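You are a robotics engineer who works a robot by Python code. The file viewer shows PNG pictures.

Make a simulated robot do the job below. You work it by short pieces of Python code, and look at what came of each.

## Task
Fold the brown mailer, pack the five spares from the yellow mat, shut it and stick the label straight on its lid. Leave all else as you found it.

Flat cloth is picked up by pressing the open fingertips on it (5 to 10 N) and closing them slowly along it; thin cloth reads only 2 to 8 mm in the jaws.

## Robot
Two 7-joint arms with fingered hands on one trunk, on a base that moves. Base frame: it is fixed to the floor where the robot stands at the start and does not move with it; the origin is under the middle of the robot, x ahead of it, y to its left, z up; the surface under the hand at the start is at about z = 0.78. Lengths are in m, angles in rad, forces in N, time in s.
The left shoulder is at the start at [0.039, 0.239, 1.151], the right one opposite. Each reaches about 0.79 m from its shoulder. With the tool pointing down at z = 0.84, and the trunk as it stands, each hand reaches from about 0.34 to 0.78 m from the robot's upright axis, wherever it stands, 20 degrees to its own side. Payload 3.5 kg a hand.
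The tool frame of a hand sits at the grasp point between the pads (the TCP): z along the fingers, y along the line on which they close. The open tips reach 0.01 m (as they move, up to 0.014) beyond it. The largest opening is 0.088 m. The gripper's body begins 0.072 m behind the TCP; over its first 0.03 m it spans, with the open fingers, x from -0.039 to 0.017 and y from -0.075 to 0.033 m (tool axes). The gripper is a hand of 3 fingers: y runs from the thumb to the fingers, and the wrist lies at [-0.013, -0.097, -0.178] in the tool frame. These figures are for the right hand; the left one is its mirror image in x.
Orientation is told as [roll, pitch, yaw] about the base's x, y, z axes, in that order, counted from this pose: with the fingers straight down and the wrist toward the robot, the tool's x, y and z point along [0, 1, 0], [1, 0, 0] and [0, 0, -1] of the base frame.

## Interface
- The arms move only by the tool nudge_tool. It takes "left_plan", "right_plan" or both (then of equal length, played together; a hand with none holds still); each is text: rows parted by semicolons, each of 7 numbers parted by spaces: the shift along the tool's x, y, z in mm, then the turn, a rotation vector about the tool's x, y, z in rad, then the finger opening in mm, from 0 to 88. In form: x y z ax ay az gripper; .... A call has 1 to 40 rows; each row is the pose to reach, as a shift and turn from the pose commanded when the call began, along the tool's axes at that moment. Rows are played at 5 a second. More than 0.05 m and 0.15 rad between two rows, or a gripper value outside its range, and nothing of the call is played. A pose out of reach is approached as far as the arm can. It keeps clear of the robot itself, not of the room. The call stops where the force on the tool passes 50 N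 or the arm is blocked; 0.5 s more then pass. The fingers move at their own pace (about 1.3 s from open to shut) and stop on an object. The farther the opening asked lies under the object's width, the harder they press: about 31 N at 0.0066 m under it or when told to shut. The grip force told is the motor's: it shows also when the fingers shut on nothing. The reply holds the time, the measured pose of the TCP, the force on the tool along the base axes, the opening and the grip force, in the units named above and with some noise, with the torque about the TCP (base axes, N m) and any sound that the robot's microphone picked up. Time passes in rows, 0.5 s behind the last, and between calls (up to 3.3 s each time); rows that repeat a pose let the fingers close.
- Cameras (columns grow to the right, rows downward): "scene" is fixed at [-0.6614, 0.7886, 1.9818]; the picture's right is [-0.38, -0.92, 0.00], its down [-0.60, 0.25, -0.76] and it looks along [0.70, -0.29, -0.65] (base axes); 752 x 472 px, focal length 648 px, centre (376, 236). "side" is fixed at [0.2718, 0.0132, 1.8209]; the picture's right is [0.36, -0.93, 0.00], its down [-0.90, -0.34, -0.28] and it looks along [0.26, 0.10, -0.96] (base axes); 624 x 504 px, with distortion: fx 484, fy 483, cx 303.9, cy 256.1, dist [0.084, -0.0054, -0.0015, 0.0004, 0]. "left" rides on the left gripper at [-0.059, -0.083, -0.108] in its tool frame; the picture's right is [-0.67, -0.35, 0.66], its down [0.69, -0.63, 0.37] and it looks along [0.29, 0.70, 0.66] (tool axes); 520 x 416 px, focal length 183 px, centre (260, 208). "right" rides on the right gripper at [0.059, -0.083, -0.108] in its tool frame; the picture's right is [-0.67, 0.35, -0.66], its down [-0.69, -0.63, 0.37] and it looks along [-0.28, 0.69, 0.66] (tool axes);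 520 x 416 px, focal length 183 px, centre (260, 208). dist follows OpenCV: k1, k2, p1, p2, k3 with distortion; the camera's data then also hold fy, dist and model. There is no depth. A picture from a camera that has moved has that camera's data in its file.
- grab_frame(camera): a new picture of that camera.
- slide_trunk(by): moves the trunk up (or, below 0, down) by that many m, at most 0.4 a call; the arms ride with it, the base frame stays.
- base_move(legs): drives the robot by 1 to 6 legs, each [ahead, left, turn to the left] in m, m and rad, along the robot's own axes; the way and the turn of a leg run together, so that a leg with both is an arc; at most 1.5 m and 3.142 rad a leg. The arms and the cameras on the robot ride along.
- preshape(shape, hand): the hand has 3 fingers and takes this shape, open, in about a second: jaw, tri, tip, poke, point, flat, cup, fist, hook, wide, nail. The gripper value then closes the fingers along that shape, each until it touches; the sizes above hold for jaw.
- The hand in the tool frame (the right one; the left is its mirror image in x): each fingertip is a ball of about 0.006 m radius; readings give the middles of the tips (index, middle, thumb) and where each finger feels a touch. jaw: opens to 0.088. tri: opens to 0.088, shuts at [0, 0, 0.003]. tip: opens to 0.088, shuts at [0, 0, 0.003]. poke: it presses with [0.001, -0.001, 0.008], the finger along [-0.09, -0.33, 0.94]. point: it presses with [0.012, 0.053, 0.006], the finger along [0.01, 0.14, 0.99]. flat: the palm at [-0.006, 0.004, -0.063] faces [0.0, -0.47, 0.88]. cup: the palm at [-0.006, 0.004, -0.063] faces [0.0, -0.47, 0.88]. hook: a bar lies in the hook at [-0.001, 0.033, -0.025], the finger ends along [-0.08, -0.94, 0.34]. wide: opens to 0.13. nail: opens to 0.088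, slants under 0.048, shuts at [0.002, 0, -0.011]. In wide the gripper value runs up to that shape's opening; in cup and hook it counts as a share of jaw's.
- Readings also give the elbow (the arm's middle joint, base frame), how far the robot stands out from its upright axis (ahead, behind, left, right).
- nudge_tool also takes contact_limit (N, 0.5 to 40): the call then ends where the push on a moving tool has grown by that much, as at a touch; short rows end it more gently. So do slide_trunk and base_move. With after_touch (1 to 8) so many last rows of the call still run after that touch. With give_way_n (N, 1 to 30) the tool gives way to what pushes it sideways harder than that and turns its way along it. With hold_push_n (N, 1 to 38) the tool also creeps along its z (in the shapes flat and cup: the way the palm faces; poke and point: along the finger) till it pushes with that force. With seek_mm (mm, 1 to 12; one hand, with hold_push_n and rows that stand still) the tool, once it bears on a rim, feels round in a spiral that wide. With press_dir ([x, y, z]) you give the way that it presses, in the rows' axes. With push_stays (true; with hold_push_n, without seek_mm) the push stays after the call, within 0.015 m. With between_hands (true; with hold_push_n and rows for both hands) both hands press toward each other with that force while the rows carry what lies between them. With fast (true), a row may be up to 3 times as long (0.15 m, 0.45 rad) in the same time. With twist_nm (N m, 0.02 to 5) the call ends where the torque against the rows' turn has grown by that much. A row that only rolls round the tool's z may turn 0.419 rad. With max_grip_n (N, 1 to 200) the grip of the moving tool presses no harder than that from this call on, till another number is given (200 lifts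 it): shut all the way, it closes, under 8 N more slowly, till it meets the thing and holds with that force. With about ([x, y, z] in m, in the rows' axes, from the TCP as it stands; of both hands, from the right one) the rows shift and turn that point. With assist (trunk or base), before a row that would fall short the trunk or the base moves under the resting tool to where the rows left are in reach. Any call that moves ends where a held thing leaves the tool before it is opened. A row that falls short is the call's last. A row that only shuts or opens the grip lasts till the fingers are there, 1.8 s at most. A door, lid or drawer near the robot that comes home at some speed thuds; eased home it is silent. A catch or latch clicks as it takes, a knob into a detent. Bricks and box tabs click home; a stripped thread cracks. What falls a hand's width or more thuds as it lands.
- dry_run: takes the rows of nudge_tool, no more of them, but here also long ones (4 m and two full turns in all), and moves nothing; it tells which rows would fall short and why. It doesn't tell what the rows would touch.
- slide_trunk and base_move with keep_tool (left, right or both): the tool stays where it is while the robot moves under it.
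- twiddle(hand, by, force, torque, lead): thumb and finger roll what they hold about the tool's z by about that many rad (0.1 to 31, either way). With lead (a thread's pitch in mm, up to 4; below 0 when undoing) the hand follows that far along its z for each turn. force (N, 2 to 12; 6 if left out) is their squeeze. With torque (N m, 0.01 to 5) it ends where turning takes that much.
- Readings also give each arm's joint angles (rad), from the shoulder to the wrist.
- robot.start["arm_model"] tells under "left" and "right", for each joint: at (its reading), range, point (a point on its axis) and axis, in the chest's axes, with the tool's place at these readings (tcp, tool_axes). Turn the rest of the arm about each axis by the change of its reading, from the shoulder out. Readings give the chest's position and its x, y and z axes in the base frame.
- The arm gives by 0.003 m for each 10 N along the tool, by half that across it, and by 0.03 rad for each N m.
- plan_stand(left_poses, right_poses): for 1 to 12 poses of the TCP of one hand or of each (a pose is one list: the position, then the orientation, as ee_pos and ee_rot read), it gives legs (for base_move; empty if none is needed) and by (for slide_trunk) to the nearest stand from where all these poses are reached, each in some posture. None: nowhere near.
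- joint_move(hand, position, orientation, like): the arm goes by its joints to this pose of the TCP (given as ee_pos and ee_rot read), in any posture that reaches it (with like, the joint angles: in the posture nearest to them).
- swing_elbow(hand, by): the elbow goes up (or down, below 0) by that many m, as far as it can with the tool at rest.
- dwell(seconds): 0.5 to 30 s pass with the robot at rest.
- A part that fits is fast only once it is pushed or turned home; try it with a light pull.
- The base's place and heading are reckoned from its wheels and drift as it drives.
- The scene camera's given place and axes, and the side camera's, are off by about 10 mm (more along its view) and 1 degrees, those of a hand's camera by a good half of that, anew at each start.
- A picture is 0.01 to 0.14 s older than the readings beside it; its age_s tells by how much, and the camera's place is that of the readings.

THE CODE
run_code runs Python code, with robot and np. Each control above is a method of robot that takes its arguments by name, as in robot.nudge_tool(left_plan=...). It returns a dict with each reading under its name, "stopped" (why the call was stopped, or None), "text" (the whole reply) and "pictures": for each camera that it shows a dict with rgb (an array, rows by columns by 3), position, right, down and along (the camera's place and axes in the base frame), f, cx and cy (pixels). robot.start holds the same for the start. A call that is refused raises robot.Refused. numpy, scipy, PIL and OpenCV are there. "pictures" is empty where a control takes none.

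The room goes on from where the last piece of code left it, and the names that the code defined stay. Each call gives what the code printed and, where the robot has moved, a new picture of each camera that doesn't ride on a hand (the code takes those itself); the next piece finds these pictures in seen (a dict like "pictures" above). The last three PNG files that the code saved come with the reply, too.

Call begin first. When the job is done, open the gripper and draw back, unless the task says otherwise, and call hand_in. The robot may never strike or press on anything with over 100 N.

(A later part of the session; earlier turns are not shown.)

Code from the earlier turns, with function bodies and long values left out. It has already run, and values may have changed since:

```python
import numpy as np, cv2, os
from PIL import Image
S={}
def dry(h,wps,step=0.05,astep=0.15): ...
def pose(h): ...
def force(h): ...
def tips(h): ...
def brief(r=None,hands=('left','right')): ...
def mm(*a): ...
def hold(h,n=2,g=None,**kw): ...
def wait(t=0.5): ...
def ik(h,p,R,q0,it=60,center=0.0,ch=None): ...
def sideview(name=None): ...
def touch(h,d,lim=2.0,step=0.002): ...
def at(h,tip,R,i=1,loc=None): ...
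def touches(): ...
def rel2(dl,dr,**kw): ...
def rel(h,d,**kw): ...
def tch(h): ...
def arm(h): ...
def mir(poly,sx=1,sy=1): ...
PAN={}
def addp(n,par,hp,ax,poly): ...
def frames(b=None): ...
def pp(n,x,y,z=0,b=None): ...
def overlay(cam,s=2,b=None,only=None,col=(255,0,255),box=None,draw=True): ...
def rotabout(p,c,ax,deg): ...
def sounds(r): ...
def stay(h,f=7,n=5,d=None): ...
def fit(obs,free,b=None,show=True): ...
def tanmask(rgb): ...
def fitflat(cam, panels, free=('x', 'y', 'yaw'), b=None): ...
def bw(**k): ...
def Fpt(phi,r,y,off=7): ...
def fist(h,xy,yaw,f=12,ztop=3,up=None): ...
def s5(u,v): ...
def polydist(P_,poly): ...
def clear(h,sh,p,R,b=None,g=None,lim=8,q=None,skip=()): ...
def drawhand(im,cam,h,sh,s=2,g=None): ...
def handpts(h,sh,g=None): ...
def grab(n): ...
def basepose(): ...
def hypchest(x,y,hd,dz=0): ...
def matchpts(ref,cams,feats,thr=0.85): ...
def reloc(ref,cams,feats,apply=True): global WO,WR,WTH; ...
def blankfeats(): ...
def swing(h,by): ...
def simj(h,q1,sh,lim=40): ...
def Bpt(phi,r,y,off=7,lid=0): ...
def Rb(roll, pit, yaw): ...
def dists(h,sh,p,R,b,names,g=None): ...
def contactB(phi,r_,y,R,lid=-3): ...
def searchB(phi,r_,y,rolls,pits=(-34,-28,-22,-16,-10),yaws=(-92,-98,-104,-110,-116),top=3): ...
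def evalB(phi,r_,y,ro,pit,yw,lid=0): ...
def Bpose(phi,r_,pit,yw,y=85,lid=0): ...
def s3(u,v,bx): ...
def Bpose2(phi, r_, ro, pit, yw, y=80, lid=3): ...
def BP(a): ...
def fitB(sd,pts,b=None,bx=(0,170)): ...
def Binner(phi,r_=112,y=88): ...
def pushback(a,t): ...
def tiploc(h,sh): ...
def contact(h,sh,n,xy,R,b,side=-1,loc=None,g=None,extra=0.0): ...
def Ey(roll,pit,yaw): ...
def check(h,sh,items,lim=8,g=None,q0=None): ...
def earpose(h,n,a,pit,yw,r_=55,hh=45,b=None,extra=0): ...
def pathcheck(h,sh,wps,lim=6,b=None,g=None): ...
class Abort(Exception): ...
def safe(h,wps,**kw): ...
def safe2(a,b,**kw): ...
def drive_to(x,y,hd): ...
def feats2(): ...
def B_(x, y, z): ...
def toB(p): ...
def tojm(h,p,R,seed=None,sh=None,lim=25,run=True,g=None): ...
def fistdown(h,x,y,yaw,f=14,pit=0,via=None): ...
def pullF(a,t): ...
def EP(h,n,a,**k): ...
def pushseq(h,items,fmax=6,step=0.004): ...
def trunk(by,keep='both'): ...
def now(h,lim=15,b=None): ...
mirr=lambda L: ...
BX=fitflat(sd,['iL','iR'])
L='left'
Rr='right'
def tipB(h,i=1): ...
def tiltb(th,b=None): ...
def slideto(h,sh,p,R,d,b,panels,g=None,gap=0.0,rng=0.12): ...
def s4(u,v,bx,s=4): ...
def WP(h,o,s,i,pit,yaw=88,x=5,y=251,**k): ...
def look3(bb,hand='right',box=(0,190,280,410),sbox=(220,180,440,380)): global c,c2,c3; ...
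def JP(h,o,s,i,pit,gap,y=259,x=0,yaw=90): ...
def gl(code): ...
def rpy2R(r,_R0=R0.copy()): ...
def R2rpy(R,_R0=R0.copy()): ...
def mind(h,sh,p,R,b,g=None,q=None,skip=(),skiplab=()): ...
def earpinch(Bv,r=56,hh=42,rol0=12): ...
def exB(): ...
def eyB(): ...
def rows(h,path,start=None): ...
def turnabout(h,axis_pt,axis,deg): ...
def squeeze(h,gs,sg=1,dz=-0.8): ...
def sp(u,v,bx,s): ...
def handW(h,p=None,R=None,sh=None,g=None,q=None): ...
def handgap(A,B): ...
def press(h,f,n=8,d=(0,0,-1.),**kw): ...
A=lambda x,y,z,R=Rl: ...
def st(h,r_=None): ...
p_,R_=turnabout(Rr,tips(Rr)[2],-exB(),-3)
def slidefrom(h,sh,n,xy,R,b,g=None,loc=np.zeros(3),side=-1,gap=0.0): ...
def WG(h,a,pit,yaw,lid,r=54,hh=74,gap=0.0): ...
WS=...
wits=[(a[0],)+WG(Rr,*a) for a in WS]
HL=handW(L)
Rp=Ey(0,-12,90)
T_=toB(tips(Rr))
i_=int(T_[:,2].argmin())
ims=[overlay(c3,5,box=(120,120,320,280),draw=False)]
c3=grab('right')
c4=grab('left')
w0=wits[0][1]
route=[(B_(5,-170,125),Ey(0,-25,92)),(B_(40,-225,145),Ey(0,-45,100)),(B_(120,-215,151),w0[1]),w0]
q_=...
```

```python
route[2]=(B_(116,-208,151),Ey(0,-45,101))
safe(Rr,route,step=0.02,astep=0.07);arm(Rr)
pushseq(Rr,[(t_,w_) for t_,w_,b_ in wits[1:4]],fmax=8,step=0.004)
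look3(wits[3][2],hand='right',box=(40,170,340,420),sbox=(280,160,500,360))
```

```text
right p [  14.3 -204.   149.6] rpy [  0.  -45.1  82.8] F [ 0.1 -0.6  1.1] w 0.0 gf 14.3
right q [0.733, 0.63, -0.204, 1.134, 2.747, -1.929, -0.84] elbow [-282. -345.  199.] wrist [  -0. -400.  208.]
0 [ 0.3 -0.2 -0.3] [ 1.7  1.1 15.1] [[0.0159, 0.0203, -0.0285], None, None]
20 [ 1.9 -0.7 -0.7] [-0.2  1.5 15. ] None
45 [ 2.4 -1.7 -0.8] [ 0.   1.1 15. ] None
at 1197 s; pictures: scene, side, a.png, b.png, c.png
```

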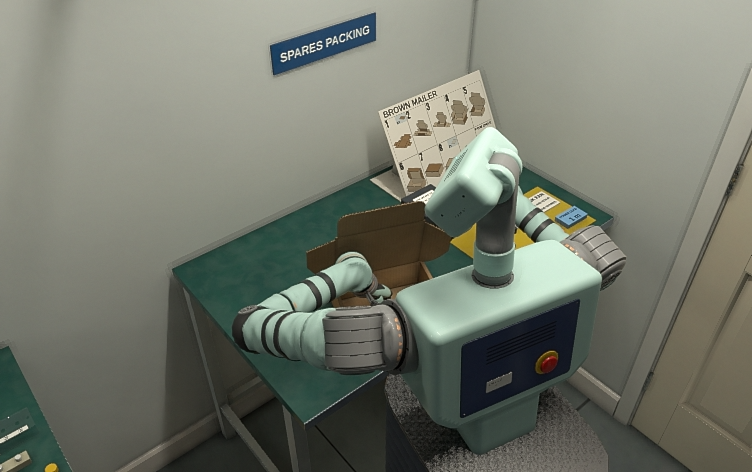

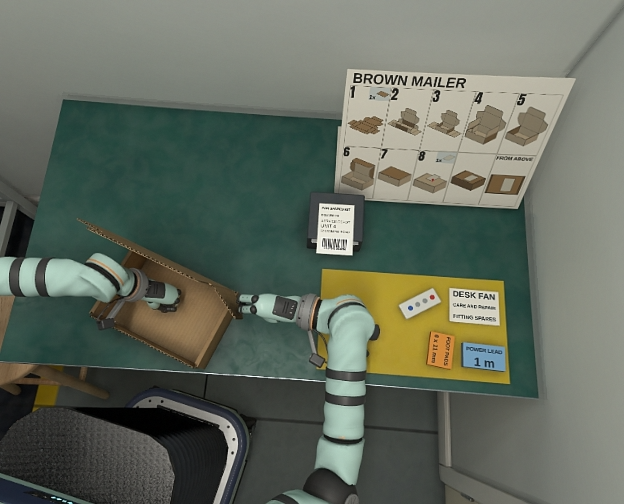

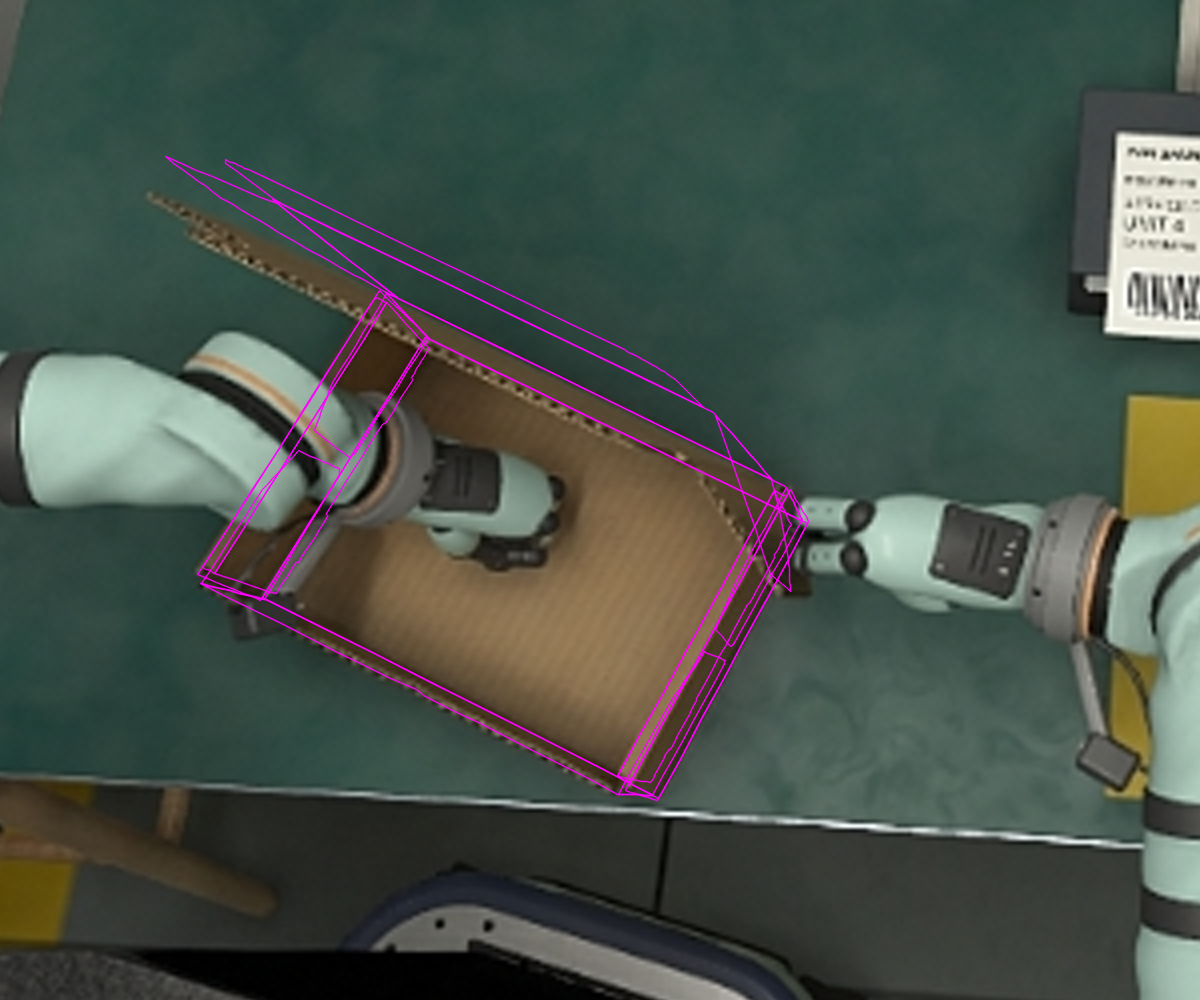

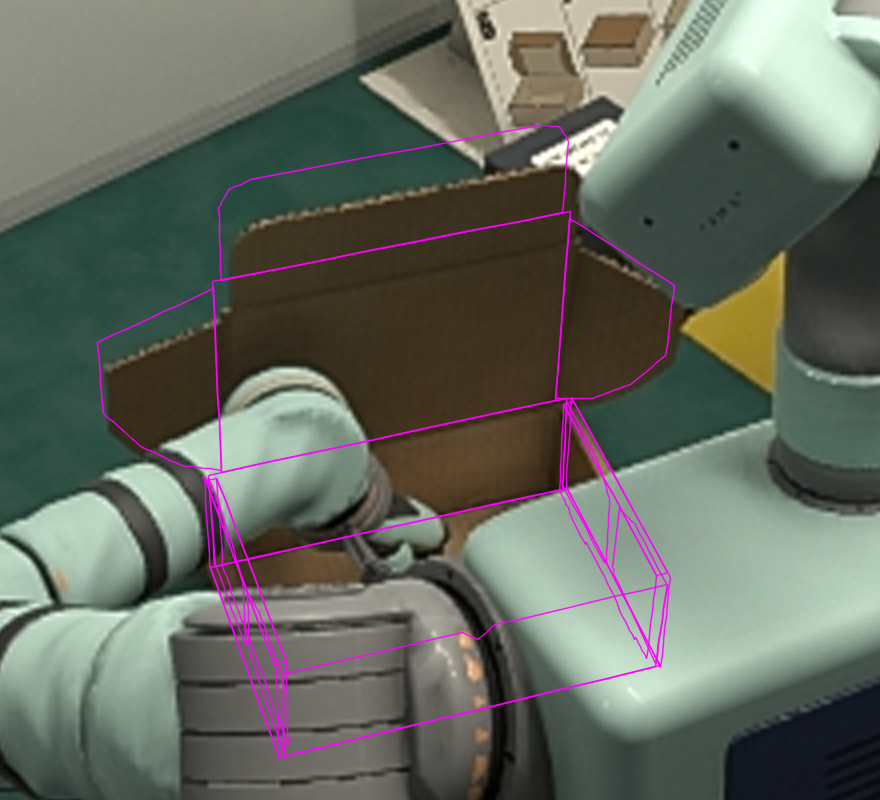

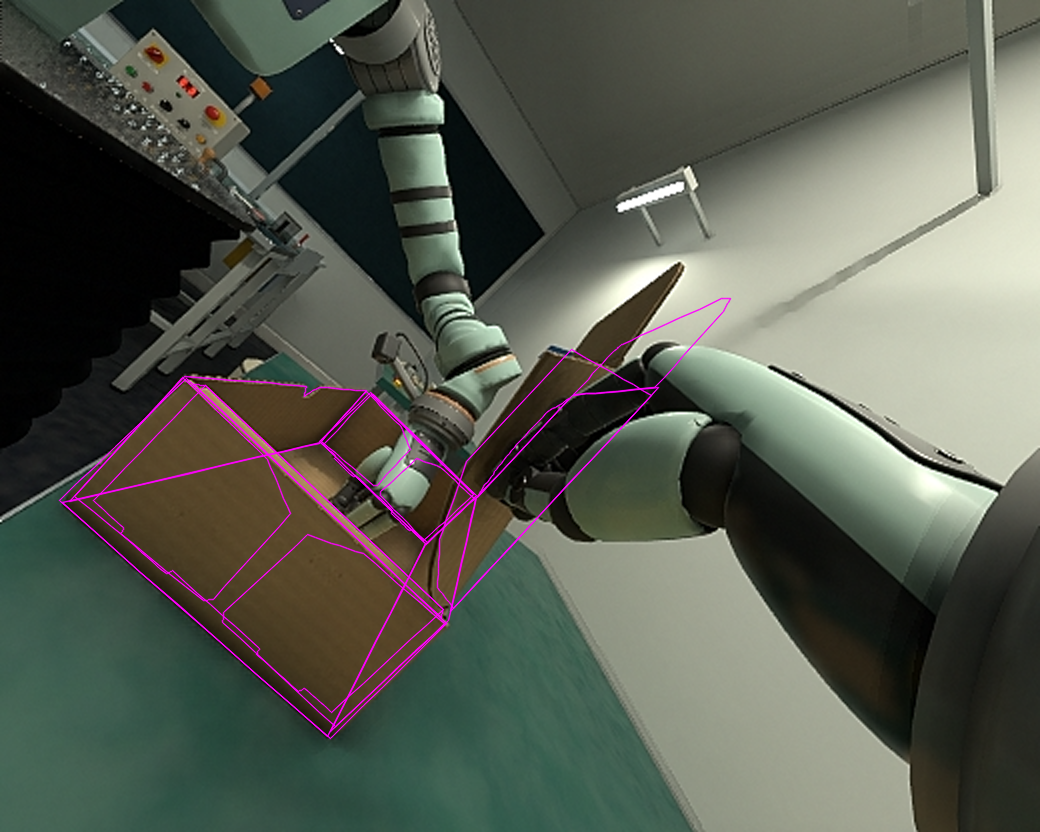

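```python
import inspect
r=wait(0.5);brief(r)
look3(bw(wR=35,lid=13))
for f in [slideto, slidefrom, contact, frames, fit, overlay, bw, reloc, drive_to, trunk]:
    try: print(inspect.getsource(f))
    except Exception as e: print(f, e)
print(PAN)
```

```text
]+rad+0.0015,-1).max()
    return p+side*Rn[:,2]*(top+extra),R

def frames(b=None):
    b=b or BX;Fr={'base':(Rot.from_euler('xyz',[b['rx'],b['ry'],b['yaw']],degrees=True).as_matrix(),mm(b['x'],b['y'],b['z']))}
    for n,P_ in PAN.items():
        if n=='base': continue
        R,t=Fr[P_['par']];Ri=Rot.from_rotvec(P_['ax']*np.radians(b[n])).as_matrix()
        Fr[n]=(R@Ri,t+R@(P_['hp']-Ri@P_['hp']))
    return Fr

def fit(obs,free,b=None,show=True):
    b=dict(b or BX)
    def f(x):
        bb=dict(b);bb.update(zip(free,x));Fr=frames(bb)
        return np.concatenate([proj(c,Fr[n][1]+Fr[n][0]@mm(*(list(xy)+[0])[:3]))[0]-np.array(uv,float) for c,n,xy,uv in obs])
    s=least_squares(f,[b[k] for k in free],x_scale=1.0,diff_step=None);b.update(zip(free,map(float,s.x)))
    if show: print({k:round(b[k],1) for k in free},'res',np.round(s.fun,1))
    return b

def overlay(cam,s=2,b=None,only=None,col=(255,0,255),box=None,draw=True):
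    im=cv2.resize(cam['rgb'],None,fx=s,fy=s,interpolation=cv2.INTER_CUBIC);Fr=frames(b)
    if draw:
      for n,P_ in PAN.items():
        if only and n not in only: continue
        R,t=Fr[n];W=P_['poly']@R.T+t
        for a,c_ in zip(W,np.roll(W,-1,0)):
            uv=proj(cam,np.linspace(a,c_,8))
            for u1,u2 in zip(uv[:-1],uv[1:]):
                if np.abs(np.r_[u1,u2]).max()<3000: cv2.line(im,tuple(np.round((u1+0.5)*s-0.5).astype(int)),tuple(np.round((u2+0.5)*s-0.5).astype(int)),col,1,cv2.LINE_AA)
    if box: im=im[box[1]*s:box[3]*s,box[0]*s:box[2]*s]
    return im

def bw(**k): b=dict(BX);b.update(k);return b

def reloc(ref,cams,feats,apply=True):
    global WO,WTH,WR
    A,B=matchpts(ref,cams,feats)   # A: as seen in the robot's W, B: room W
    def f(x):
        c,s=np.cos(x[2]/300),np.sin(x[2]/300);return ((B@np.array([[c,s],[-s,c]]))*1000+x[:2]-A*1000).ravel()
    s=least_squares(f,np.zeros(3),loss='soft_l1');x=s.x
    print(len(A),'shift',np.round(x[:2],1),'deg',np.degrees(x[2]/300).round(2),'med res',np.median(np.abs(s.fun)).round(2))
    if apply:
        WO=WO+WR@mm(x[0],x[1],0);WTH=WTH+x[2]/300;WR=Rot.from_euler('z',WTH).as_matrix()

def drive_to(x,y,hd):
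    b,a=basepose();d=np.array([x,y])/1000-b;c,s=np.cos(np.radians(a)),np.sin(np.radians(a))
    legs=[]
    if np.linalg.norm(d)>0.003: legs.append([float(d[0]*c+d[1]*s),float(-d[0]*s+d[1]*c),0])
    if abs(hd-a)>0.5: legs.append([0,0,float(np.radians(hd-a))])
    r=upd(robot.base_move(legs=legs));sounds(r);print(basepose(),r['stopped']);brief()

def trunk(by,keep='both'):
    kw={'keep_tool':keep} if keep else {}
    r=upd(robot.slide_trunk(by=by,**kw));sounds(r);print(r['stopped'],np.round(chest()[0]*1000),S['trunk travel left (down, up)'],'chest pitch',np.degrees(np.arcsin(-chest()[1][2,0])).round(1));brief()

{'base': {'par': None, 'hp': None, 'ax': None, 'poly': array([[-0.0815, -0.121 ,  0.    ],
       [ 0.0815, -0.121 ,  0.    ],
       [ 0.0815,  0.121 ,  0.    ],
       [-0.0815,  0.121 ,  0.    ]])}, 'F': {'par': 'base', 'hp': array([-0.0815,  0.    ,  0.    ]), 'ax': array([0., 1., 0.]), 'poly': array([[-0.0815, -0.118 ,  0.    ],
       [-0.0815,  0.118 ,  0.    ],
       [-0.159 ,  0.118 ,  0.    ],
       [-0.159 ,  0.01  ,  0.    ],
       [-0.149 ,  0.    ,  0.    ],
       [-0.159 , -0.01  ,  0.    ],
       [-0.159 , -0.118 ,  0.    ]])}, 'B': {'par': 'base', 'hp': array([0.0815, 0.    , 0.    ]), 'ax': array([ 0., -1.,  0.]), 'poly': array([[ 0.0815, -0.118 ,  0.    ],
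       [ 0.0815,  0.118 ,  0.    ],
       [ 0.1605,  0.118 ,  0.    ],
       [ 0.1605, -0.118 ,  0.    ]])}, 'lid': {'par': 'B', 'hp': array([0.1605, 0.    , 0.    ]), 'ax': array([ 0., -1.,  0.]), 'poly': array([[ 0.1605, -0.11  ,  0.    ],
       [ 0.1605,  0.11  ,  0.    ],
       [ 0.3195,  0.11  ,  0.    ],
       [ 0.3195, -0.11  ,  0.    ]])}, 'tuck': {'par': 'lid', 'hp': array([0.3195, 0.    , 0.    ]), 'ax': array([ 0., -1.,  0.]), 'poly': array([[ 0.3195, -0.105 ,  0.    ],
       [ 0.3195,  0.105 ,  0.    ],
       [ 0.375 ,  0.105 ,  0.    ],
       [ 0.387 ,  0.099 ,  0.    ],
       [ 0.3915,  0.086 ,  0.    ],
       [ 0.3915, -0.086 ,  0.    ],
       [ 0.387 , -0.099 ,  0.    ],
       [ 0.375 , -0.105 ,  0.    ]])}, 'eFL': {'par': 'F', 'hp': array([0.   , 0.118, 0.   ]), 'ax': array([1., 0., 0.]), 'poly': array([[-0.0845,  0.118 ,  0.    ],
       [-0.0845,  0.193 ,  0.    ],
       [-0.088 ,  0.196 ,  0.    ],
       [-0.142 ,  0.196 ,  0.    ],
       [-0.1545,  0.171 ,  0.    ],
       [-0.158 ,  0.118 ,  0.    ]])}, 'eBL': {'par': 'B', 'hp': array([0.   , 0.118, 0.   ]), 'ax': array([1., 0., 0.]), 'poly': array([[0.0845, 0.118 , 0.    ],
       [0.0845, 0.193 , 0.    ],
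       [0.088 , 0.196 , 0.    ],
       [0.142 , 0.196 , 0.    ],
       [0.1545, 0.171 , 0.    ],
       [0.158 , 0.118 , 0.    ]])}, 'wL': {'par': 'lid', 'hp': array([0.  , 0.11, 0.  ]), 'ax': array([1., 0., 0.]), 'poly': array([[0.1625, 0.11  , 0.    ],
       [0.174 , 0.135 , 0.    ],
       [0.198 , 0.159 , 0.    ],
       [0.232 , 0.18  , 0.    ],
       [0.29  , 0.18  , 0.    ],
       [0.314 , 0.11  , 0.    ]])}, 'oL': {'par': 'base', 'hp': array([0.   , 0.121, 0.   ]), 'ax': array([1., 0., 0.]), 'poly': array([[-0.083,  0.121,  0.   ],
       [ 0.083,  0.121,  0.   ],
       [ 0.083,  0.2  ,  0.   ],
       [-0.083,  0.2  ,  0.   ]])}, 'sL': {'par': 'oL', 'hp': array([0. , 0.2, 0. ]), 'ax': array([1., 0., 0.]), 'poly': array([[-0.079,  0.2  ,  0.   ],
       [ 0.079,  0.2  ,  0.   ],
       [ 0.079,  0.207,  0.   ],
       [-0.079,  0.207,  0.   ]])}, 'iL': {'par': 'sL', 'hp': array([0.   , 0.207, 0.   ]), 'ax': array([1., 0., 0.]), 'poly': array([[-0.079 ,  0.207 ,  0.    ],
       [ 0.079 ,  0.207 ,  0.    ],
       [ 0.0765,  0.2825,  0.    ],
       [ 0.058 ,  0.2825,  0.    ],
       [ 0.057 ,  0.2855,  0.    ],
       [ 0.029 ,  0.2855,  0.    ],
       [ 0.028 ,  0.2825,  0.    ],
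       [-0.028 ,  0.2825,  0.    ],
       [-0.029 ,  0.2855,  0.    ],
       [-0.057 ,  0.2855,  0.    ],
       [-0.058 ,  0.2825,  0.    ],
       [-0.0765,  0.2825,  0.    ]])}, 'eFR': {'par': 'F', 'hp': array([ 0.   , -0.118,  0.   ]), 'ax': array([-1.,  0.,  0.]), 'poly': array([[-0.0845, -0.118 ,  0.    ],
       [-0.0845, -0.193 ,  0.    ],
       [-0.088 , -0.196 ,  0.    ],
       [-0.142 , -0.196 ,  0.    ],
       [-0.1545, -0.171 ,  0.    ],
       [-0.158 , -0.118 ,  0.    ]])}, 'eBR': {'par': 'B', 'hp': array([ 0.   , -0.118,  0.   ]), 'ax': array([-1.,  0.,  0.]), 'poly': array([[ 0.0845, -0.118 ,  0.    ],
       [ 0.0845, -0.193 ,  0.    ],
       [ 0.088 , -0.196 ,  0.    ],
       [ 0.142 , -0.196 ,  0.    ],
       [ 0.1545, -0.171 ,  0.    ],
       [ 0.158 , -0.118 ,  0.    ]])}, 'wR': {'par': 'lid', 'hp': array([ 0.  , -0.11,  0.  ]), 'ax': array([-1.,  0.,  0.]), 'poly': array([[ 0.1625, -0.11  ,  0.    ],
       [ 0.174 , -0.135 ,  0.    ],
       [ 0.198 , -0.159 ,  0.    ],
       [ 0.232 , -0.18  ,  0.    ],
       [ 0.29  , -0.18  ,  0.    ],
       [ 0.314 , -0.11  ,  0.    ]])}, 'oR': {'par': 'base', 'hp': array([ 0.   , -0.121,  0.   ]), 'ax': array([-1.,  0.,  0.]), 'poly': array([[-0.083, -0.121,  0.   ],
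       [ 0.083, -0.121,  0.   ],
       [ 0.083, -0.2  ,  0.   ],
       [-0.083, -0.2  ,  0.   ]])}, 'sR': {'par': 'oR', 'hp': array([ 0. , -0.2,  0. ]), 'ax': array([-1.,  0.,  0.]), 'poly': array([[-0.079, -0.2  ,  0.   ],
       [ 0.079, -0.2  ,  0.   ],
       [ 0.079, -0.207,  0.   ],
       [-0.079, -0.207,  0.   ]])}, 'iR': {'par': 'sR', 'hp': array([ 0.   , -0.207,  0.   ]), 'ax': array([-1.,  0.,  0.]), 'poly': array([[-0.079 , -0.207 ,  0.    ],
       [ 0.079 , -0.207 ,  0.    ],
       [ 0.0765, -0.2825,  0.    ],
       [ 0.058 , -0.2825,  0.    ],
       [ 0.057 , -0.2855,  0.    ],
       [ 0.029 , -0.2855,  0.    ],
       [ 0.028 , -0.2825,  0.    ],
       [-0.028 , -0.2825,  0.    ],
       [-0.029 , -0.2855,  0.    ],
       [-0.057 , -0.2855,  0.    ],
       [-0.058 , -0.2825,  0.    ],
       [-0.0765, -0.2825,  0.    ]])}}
at 1197 s; pictures: scene, side, a.png, b.png, c.png
```

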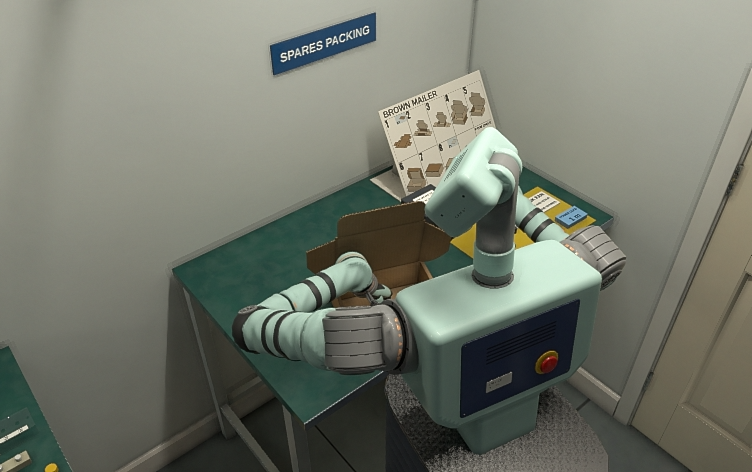

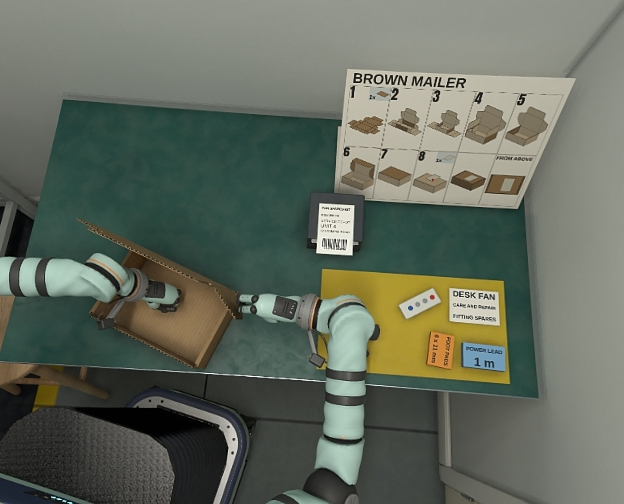

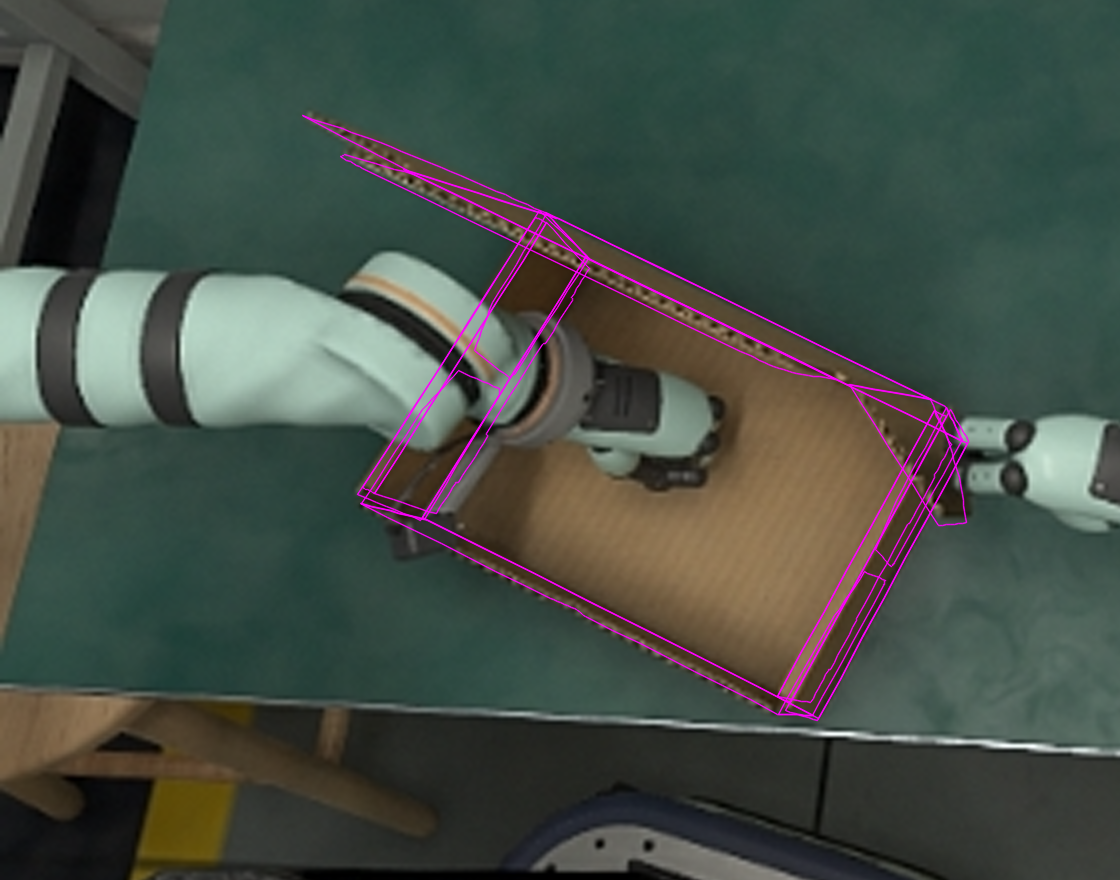

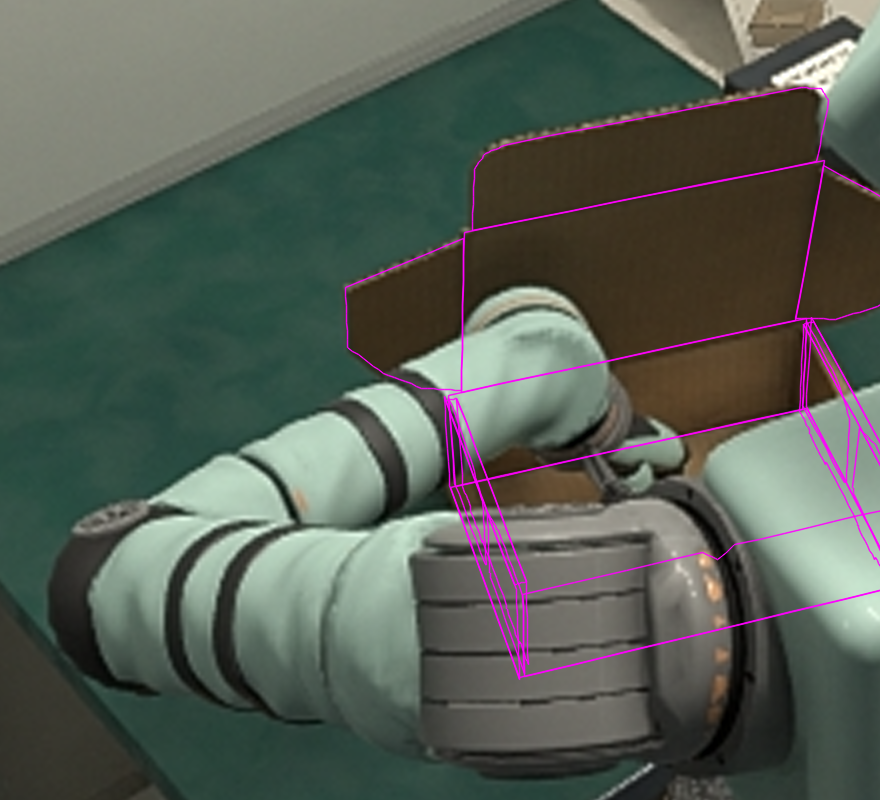

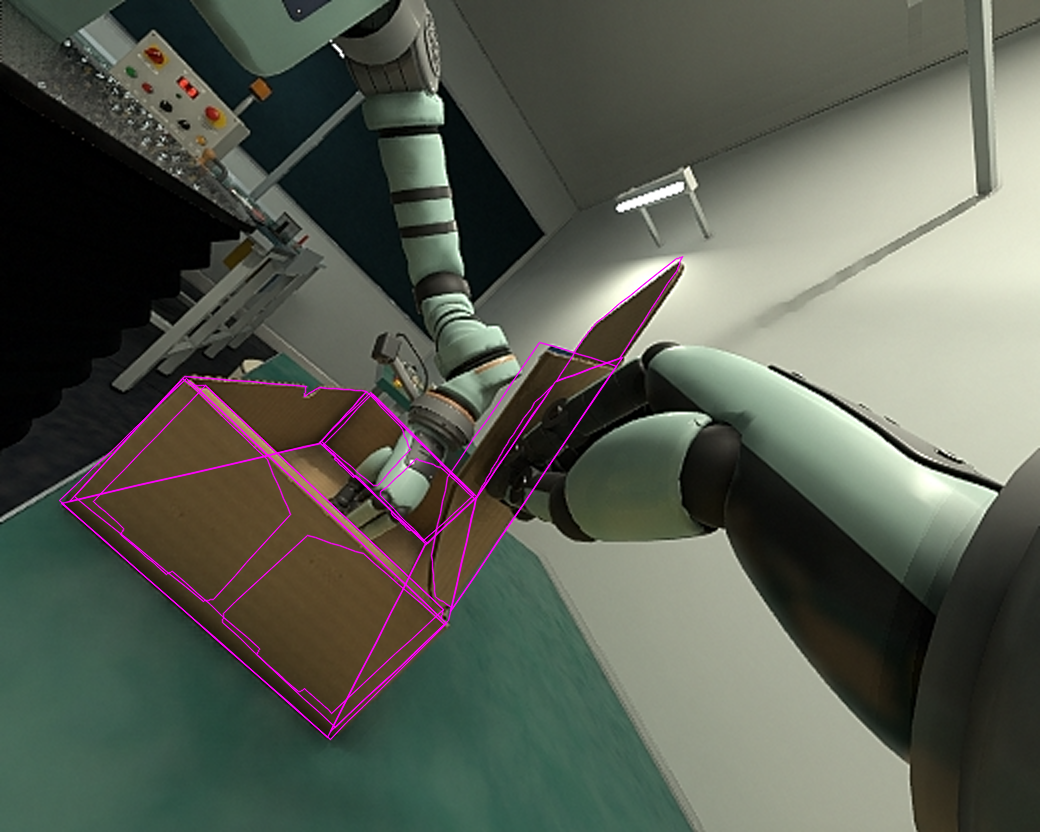

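```python
for a,yaw,lid in [(55,100,11),(72,97,9)]:
    (p,R),b=WG(Rr,a,-45,yaw,lid,54);print(toB(p))
    pushseq(Rr,[(a,(p,R))],fmax=7)
look3(b)
```

```text
[  34.8 -153.9  146.5]
55 [ 1.5 -1.2  0.4] [-0.6  1.1 14.6] None
[  26.6 -140.2  146.9]
72 [ 1.5 -2.3  0.1] [-0.8  1.3 15.5] [None, [-0.0074, 0.0189, -0.0008], None]
at 1200 s; pictures: scene, side, a.png, b.png, c.png
```

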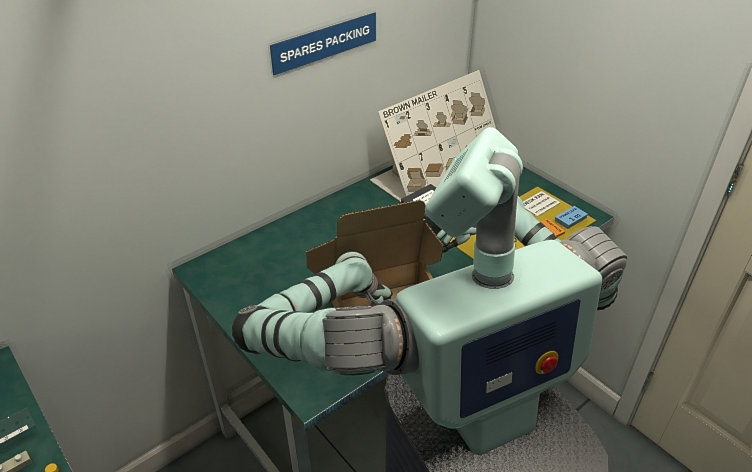

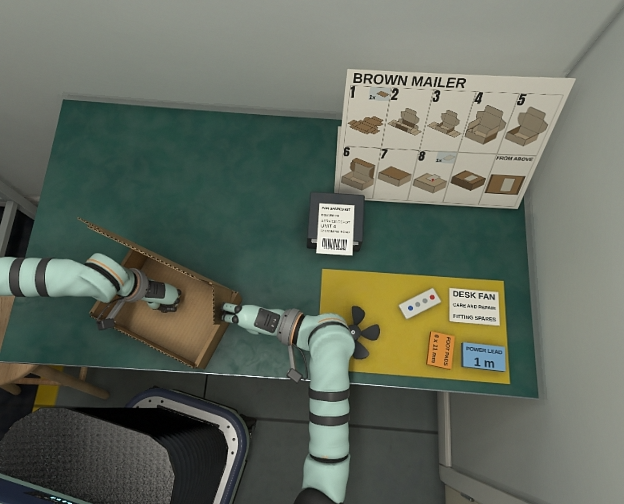

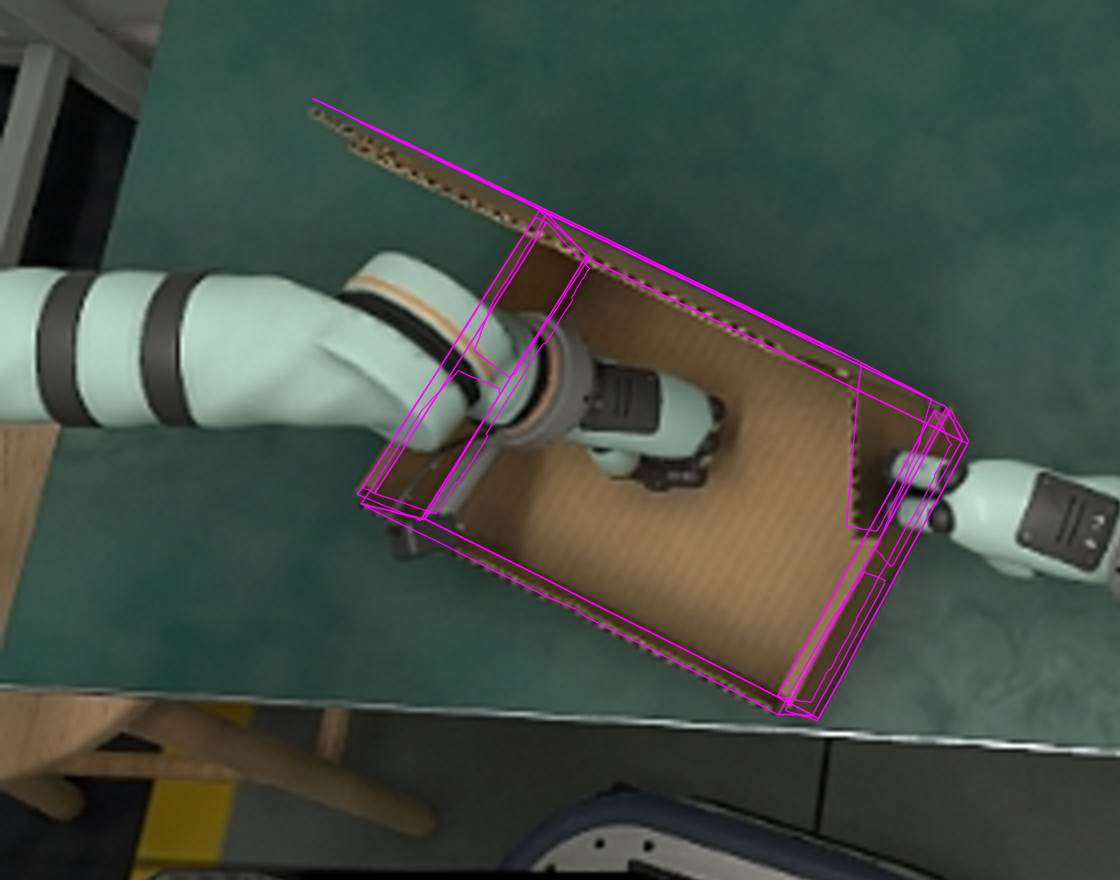

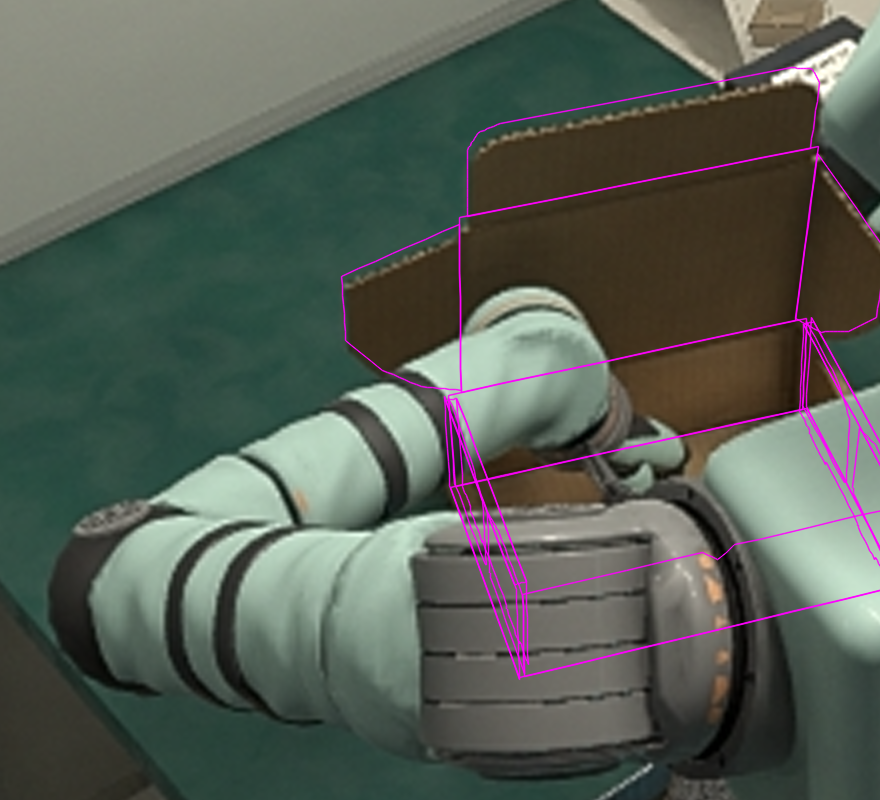

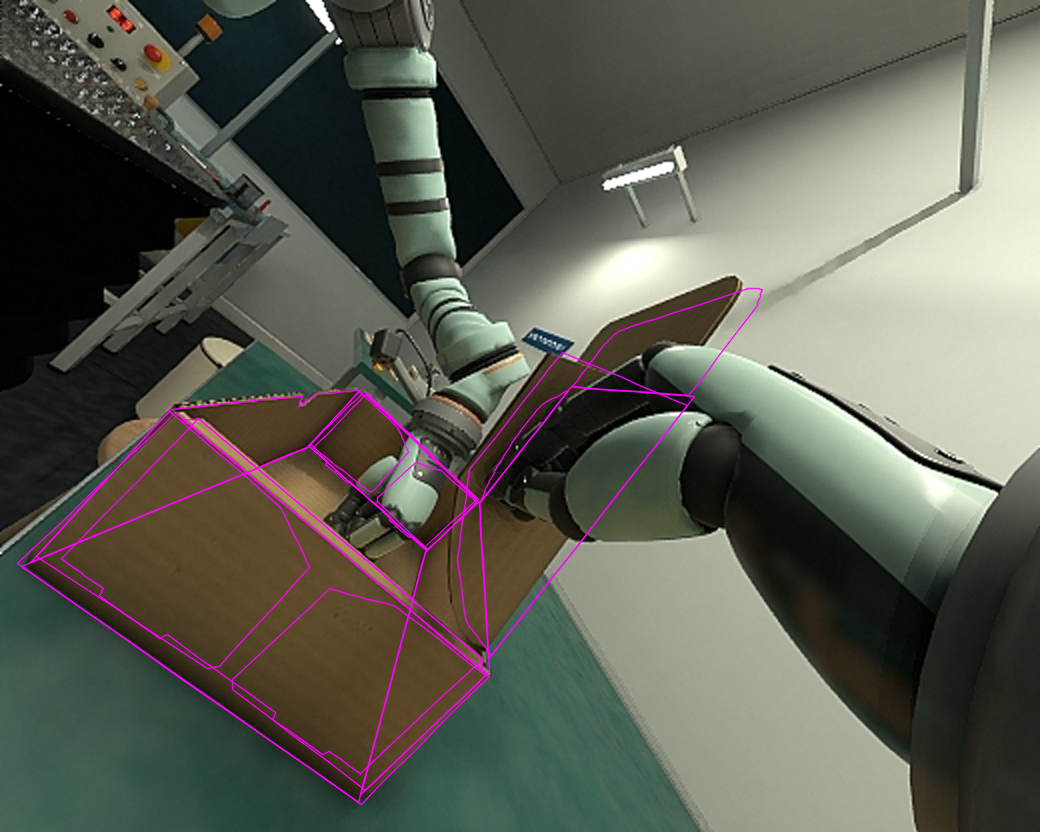

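```python
for a,yaw,lid in [(95,92,12),(120,86,10)]:
    (p,R),b=WG(Rr,a,-45,yaw,lid,54);print(toB(p))
    pushseq(Rr,[(a,(p,R))],fmax=7)
look3(b)
```

```text
[  16.4 -119.3  142.6]
95 [-0.5 -2.4  0.3] [ 1.7  1.2 14.1] [None, [-0.0096, 0.0189, -0.0007], None]
[ 19.2 -98.7 145. ]
120 [-1.6 -2.5  0.1] [ 0.1  1.5 15. ] [None, [-0.0116, 0.0185, -0.0002], None]
at 1203 s; pictures: scene, side, a.png, b.png, c.png
```

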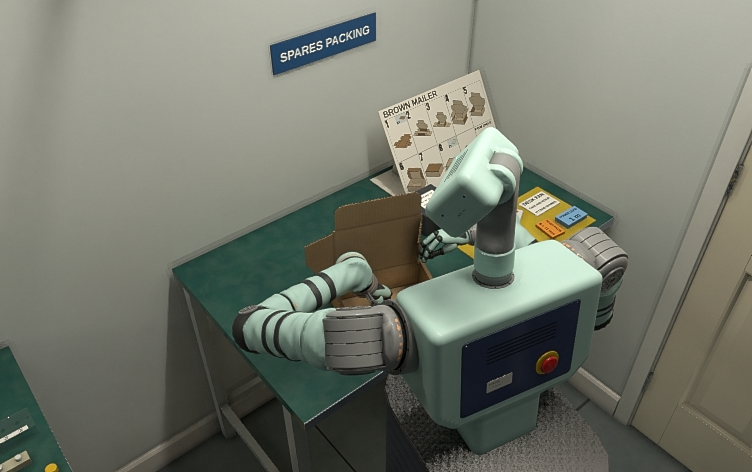

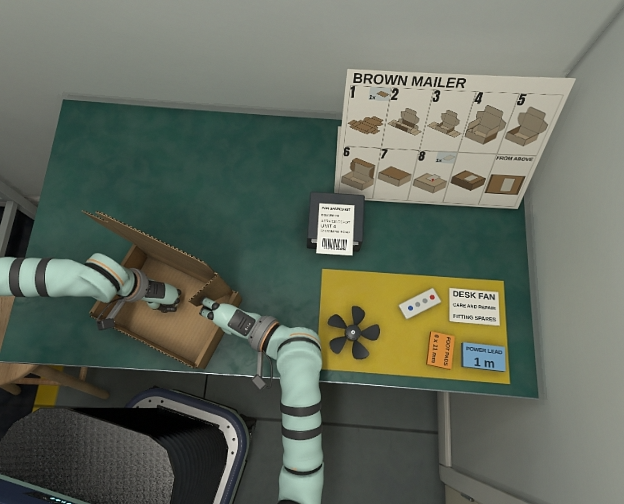

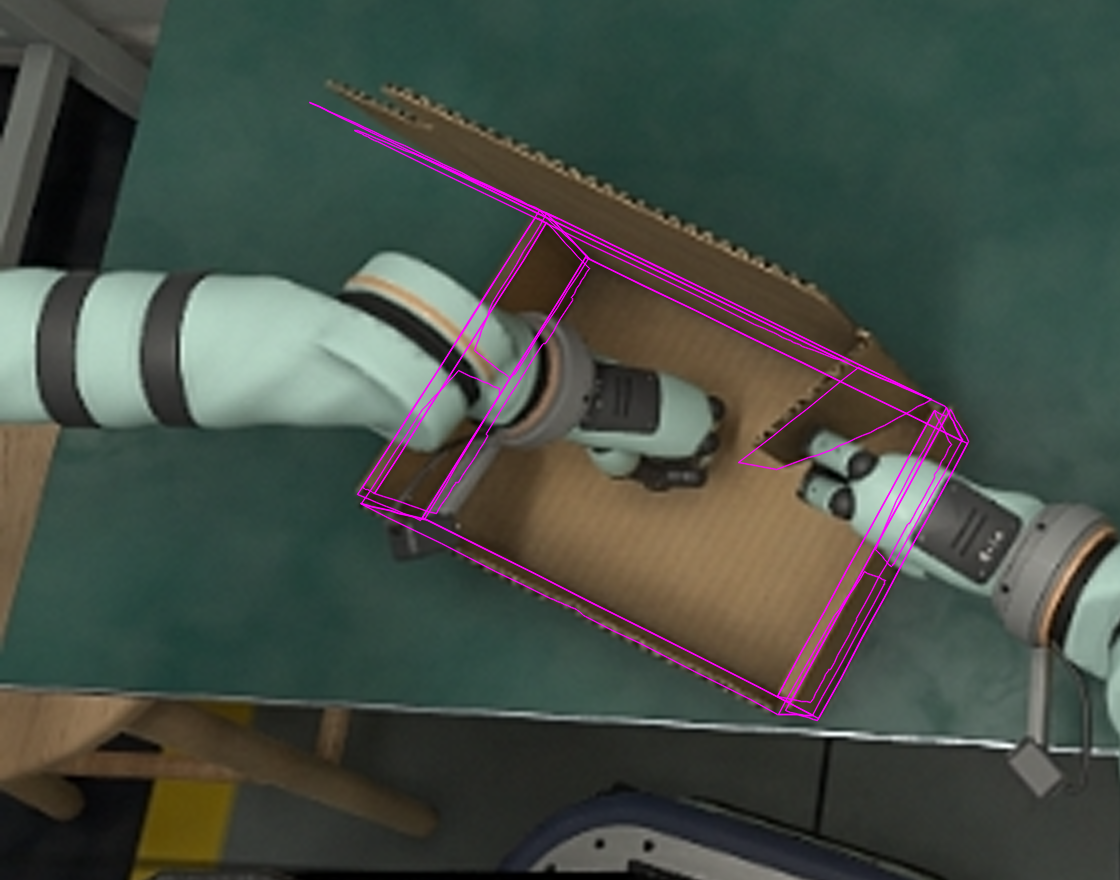

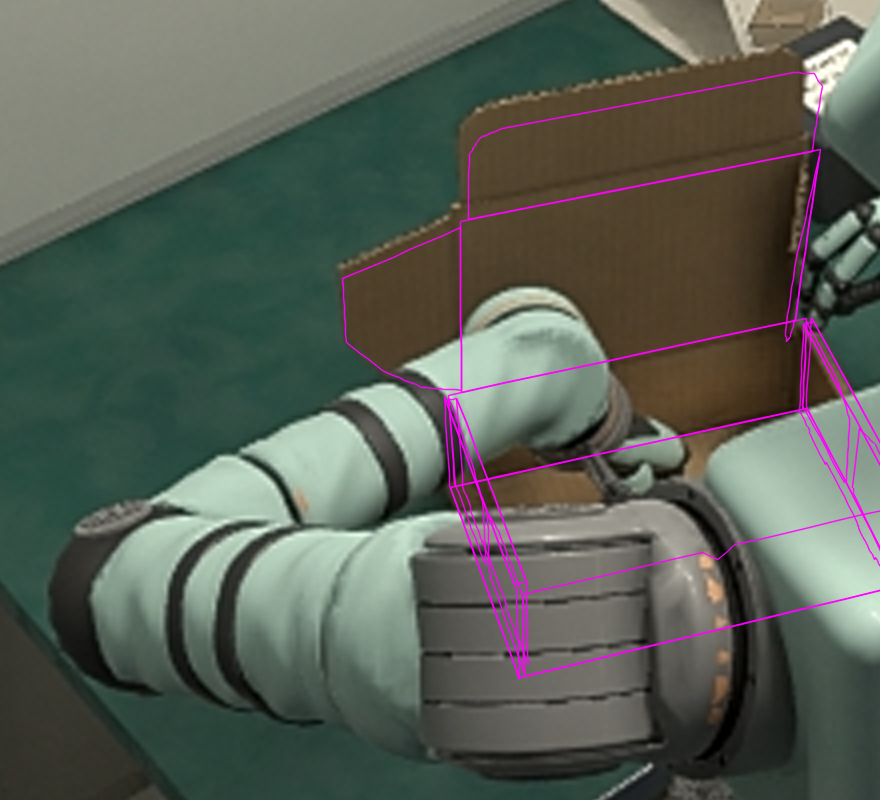

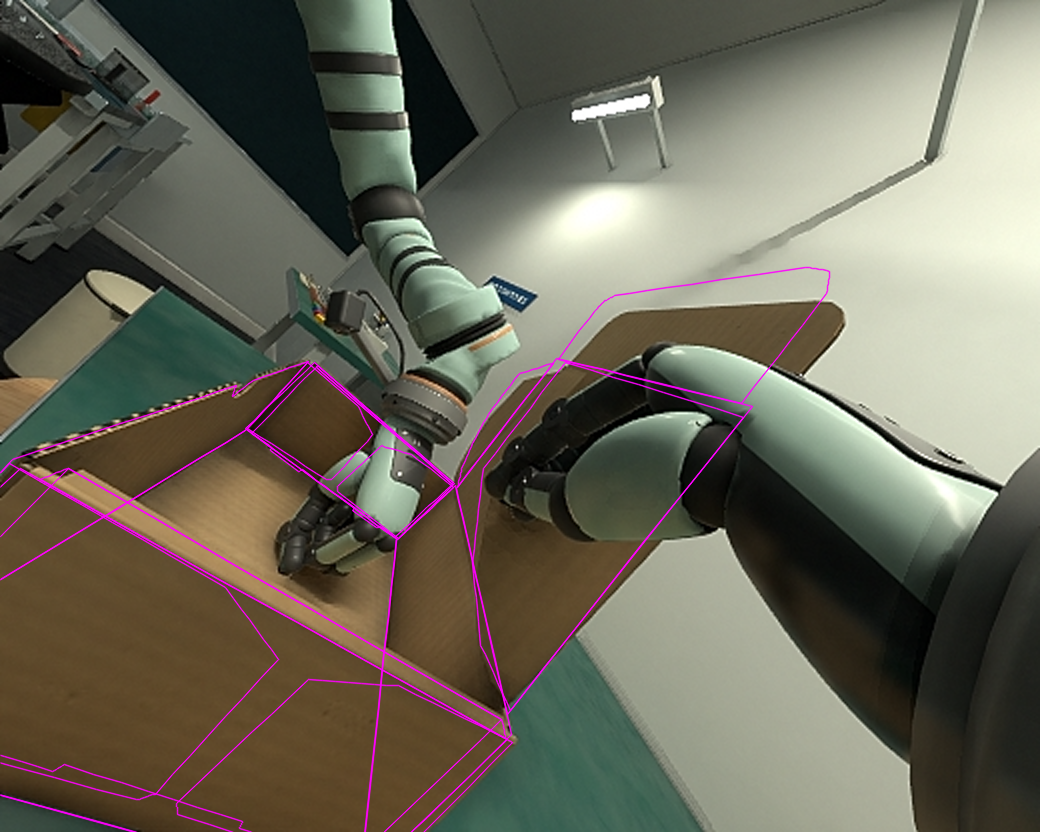

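```python
(p,R),b=WG(Rr,124,-45,86,3,54);print(toB(p))
pushseq(Rr,[(124,(p,R))],fmax=7)
c=grab('side');Image.fromarray(overlay(c,4,b=b,box=(100,220,280,380))).save('a.png')
wait(2.0)
for a,yaw,lid in [(100,90,2),(75,96,2)]:
    (p,R),b=WG(Rr,a,-45,yaw,lid,54)
    pushseq(Rr,[(a,(p,R))],fmax=7,step=0.006)
wait(1)
b=bw(wR=94,lid=3)
c=grab('side');Image.fromarray(overlay(c,6,b=b,box=(100,220,280,380))).save('b.png')
c3=grab('right');Image.fromarray(overlay(c3,2,b=b)).save('c.png')
```

```text
[ 29.1 -94.5 152.4]
124 [-1.5 -1.2 -0.1] [ 1.   1.5 14. ] [None, [-0.0123, 0.0178, -0.0011], None]
100 [-0.9  0.2  0.7] [ 0.5  0.8 14.5] [None, [-0.0098, 0.0192, 0.0005], None]
75 [-0.2  1.2  0.3] [ 1.4  0.4 14.7] None
at 1209 s; pictures: scene, side, a.png, b.png, c.png
```

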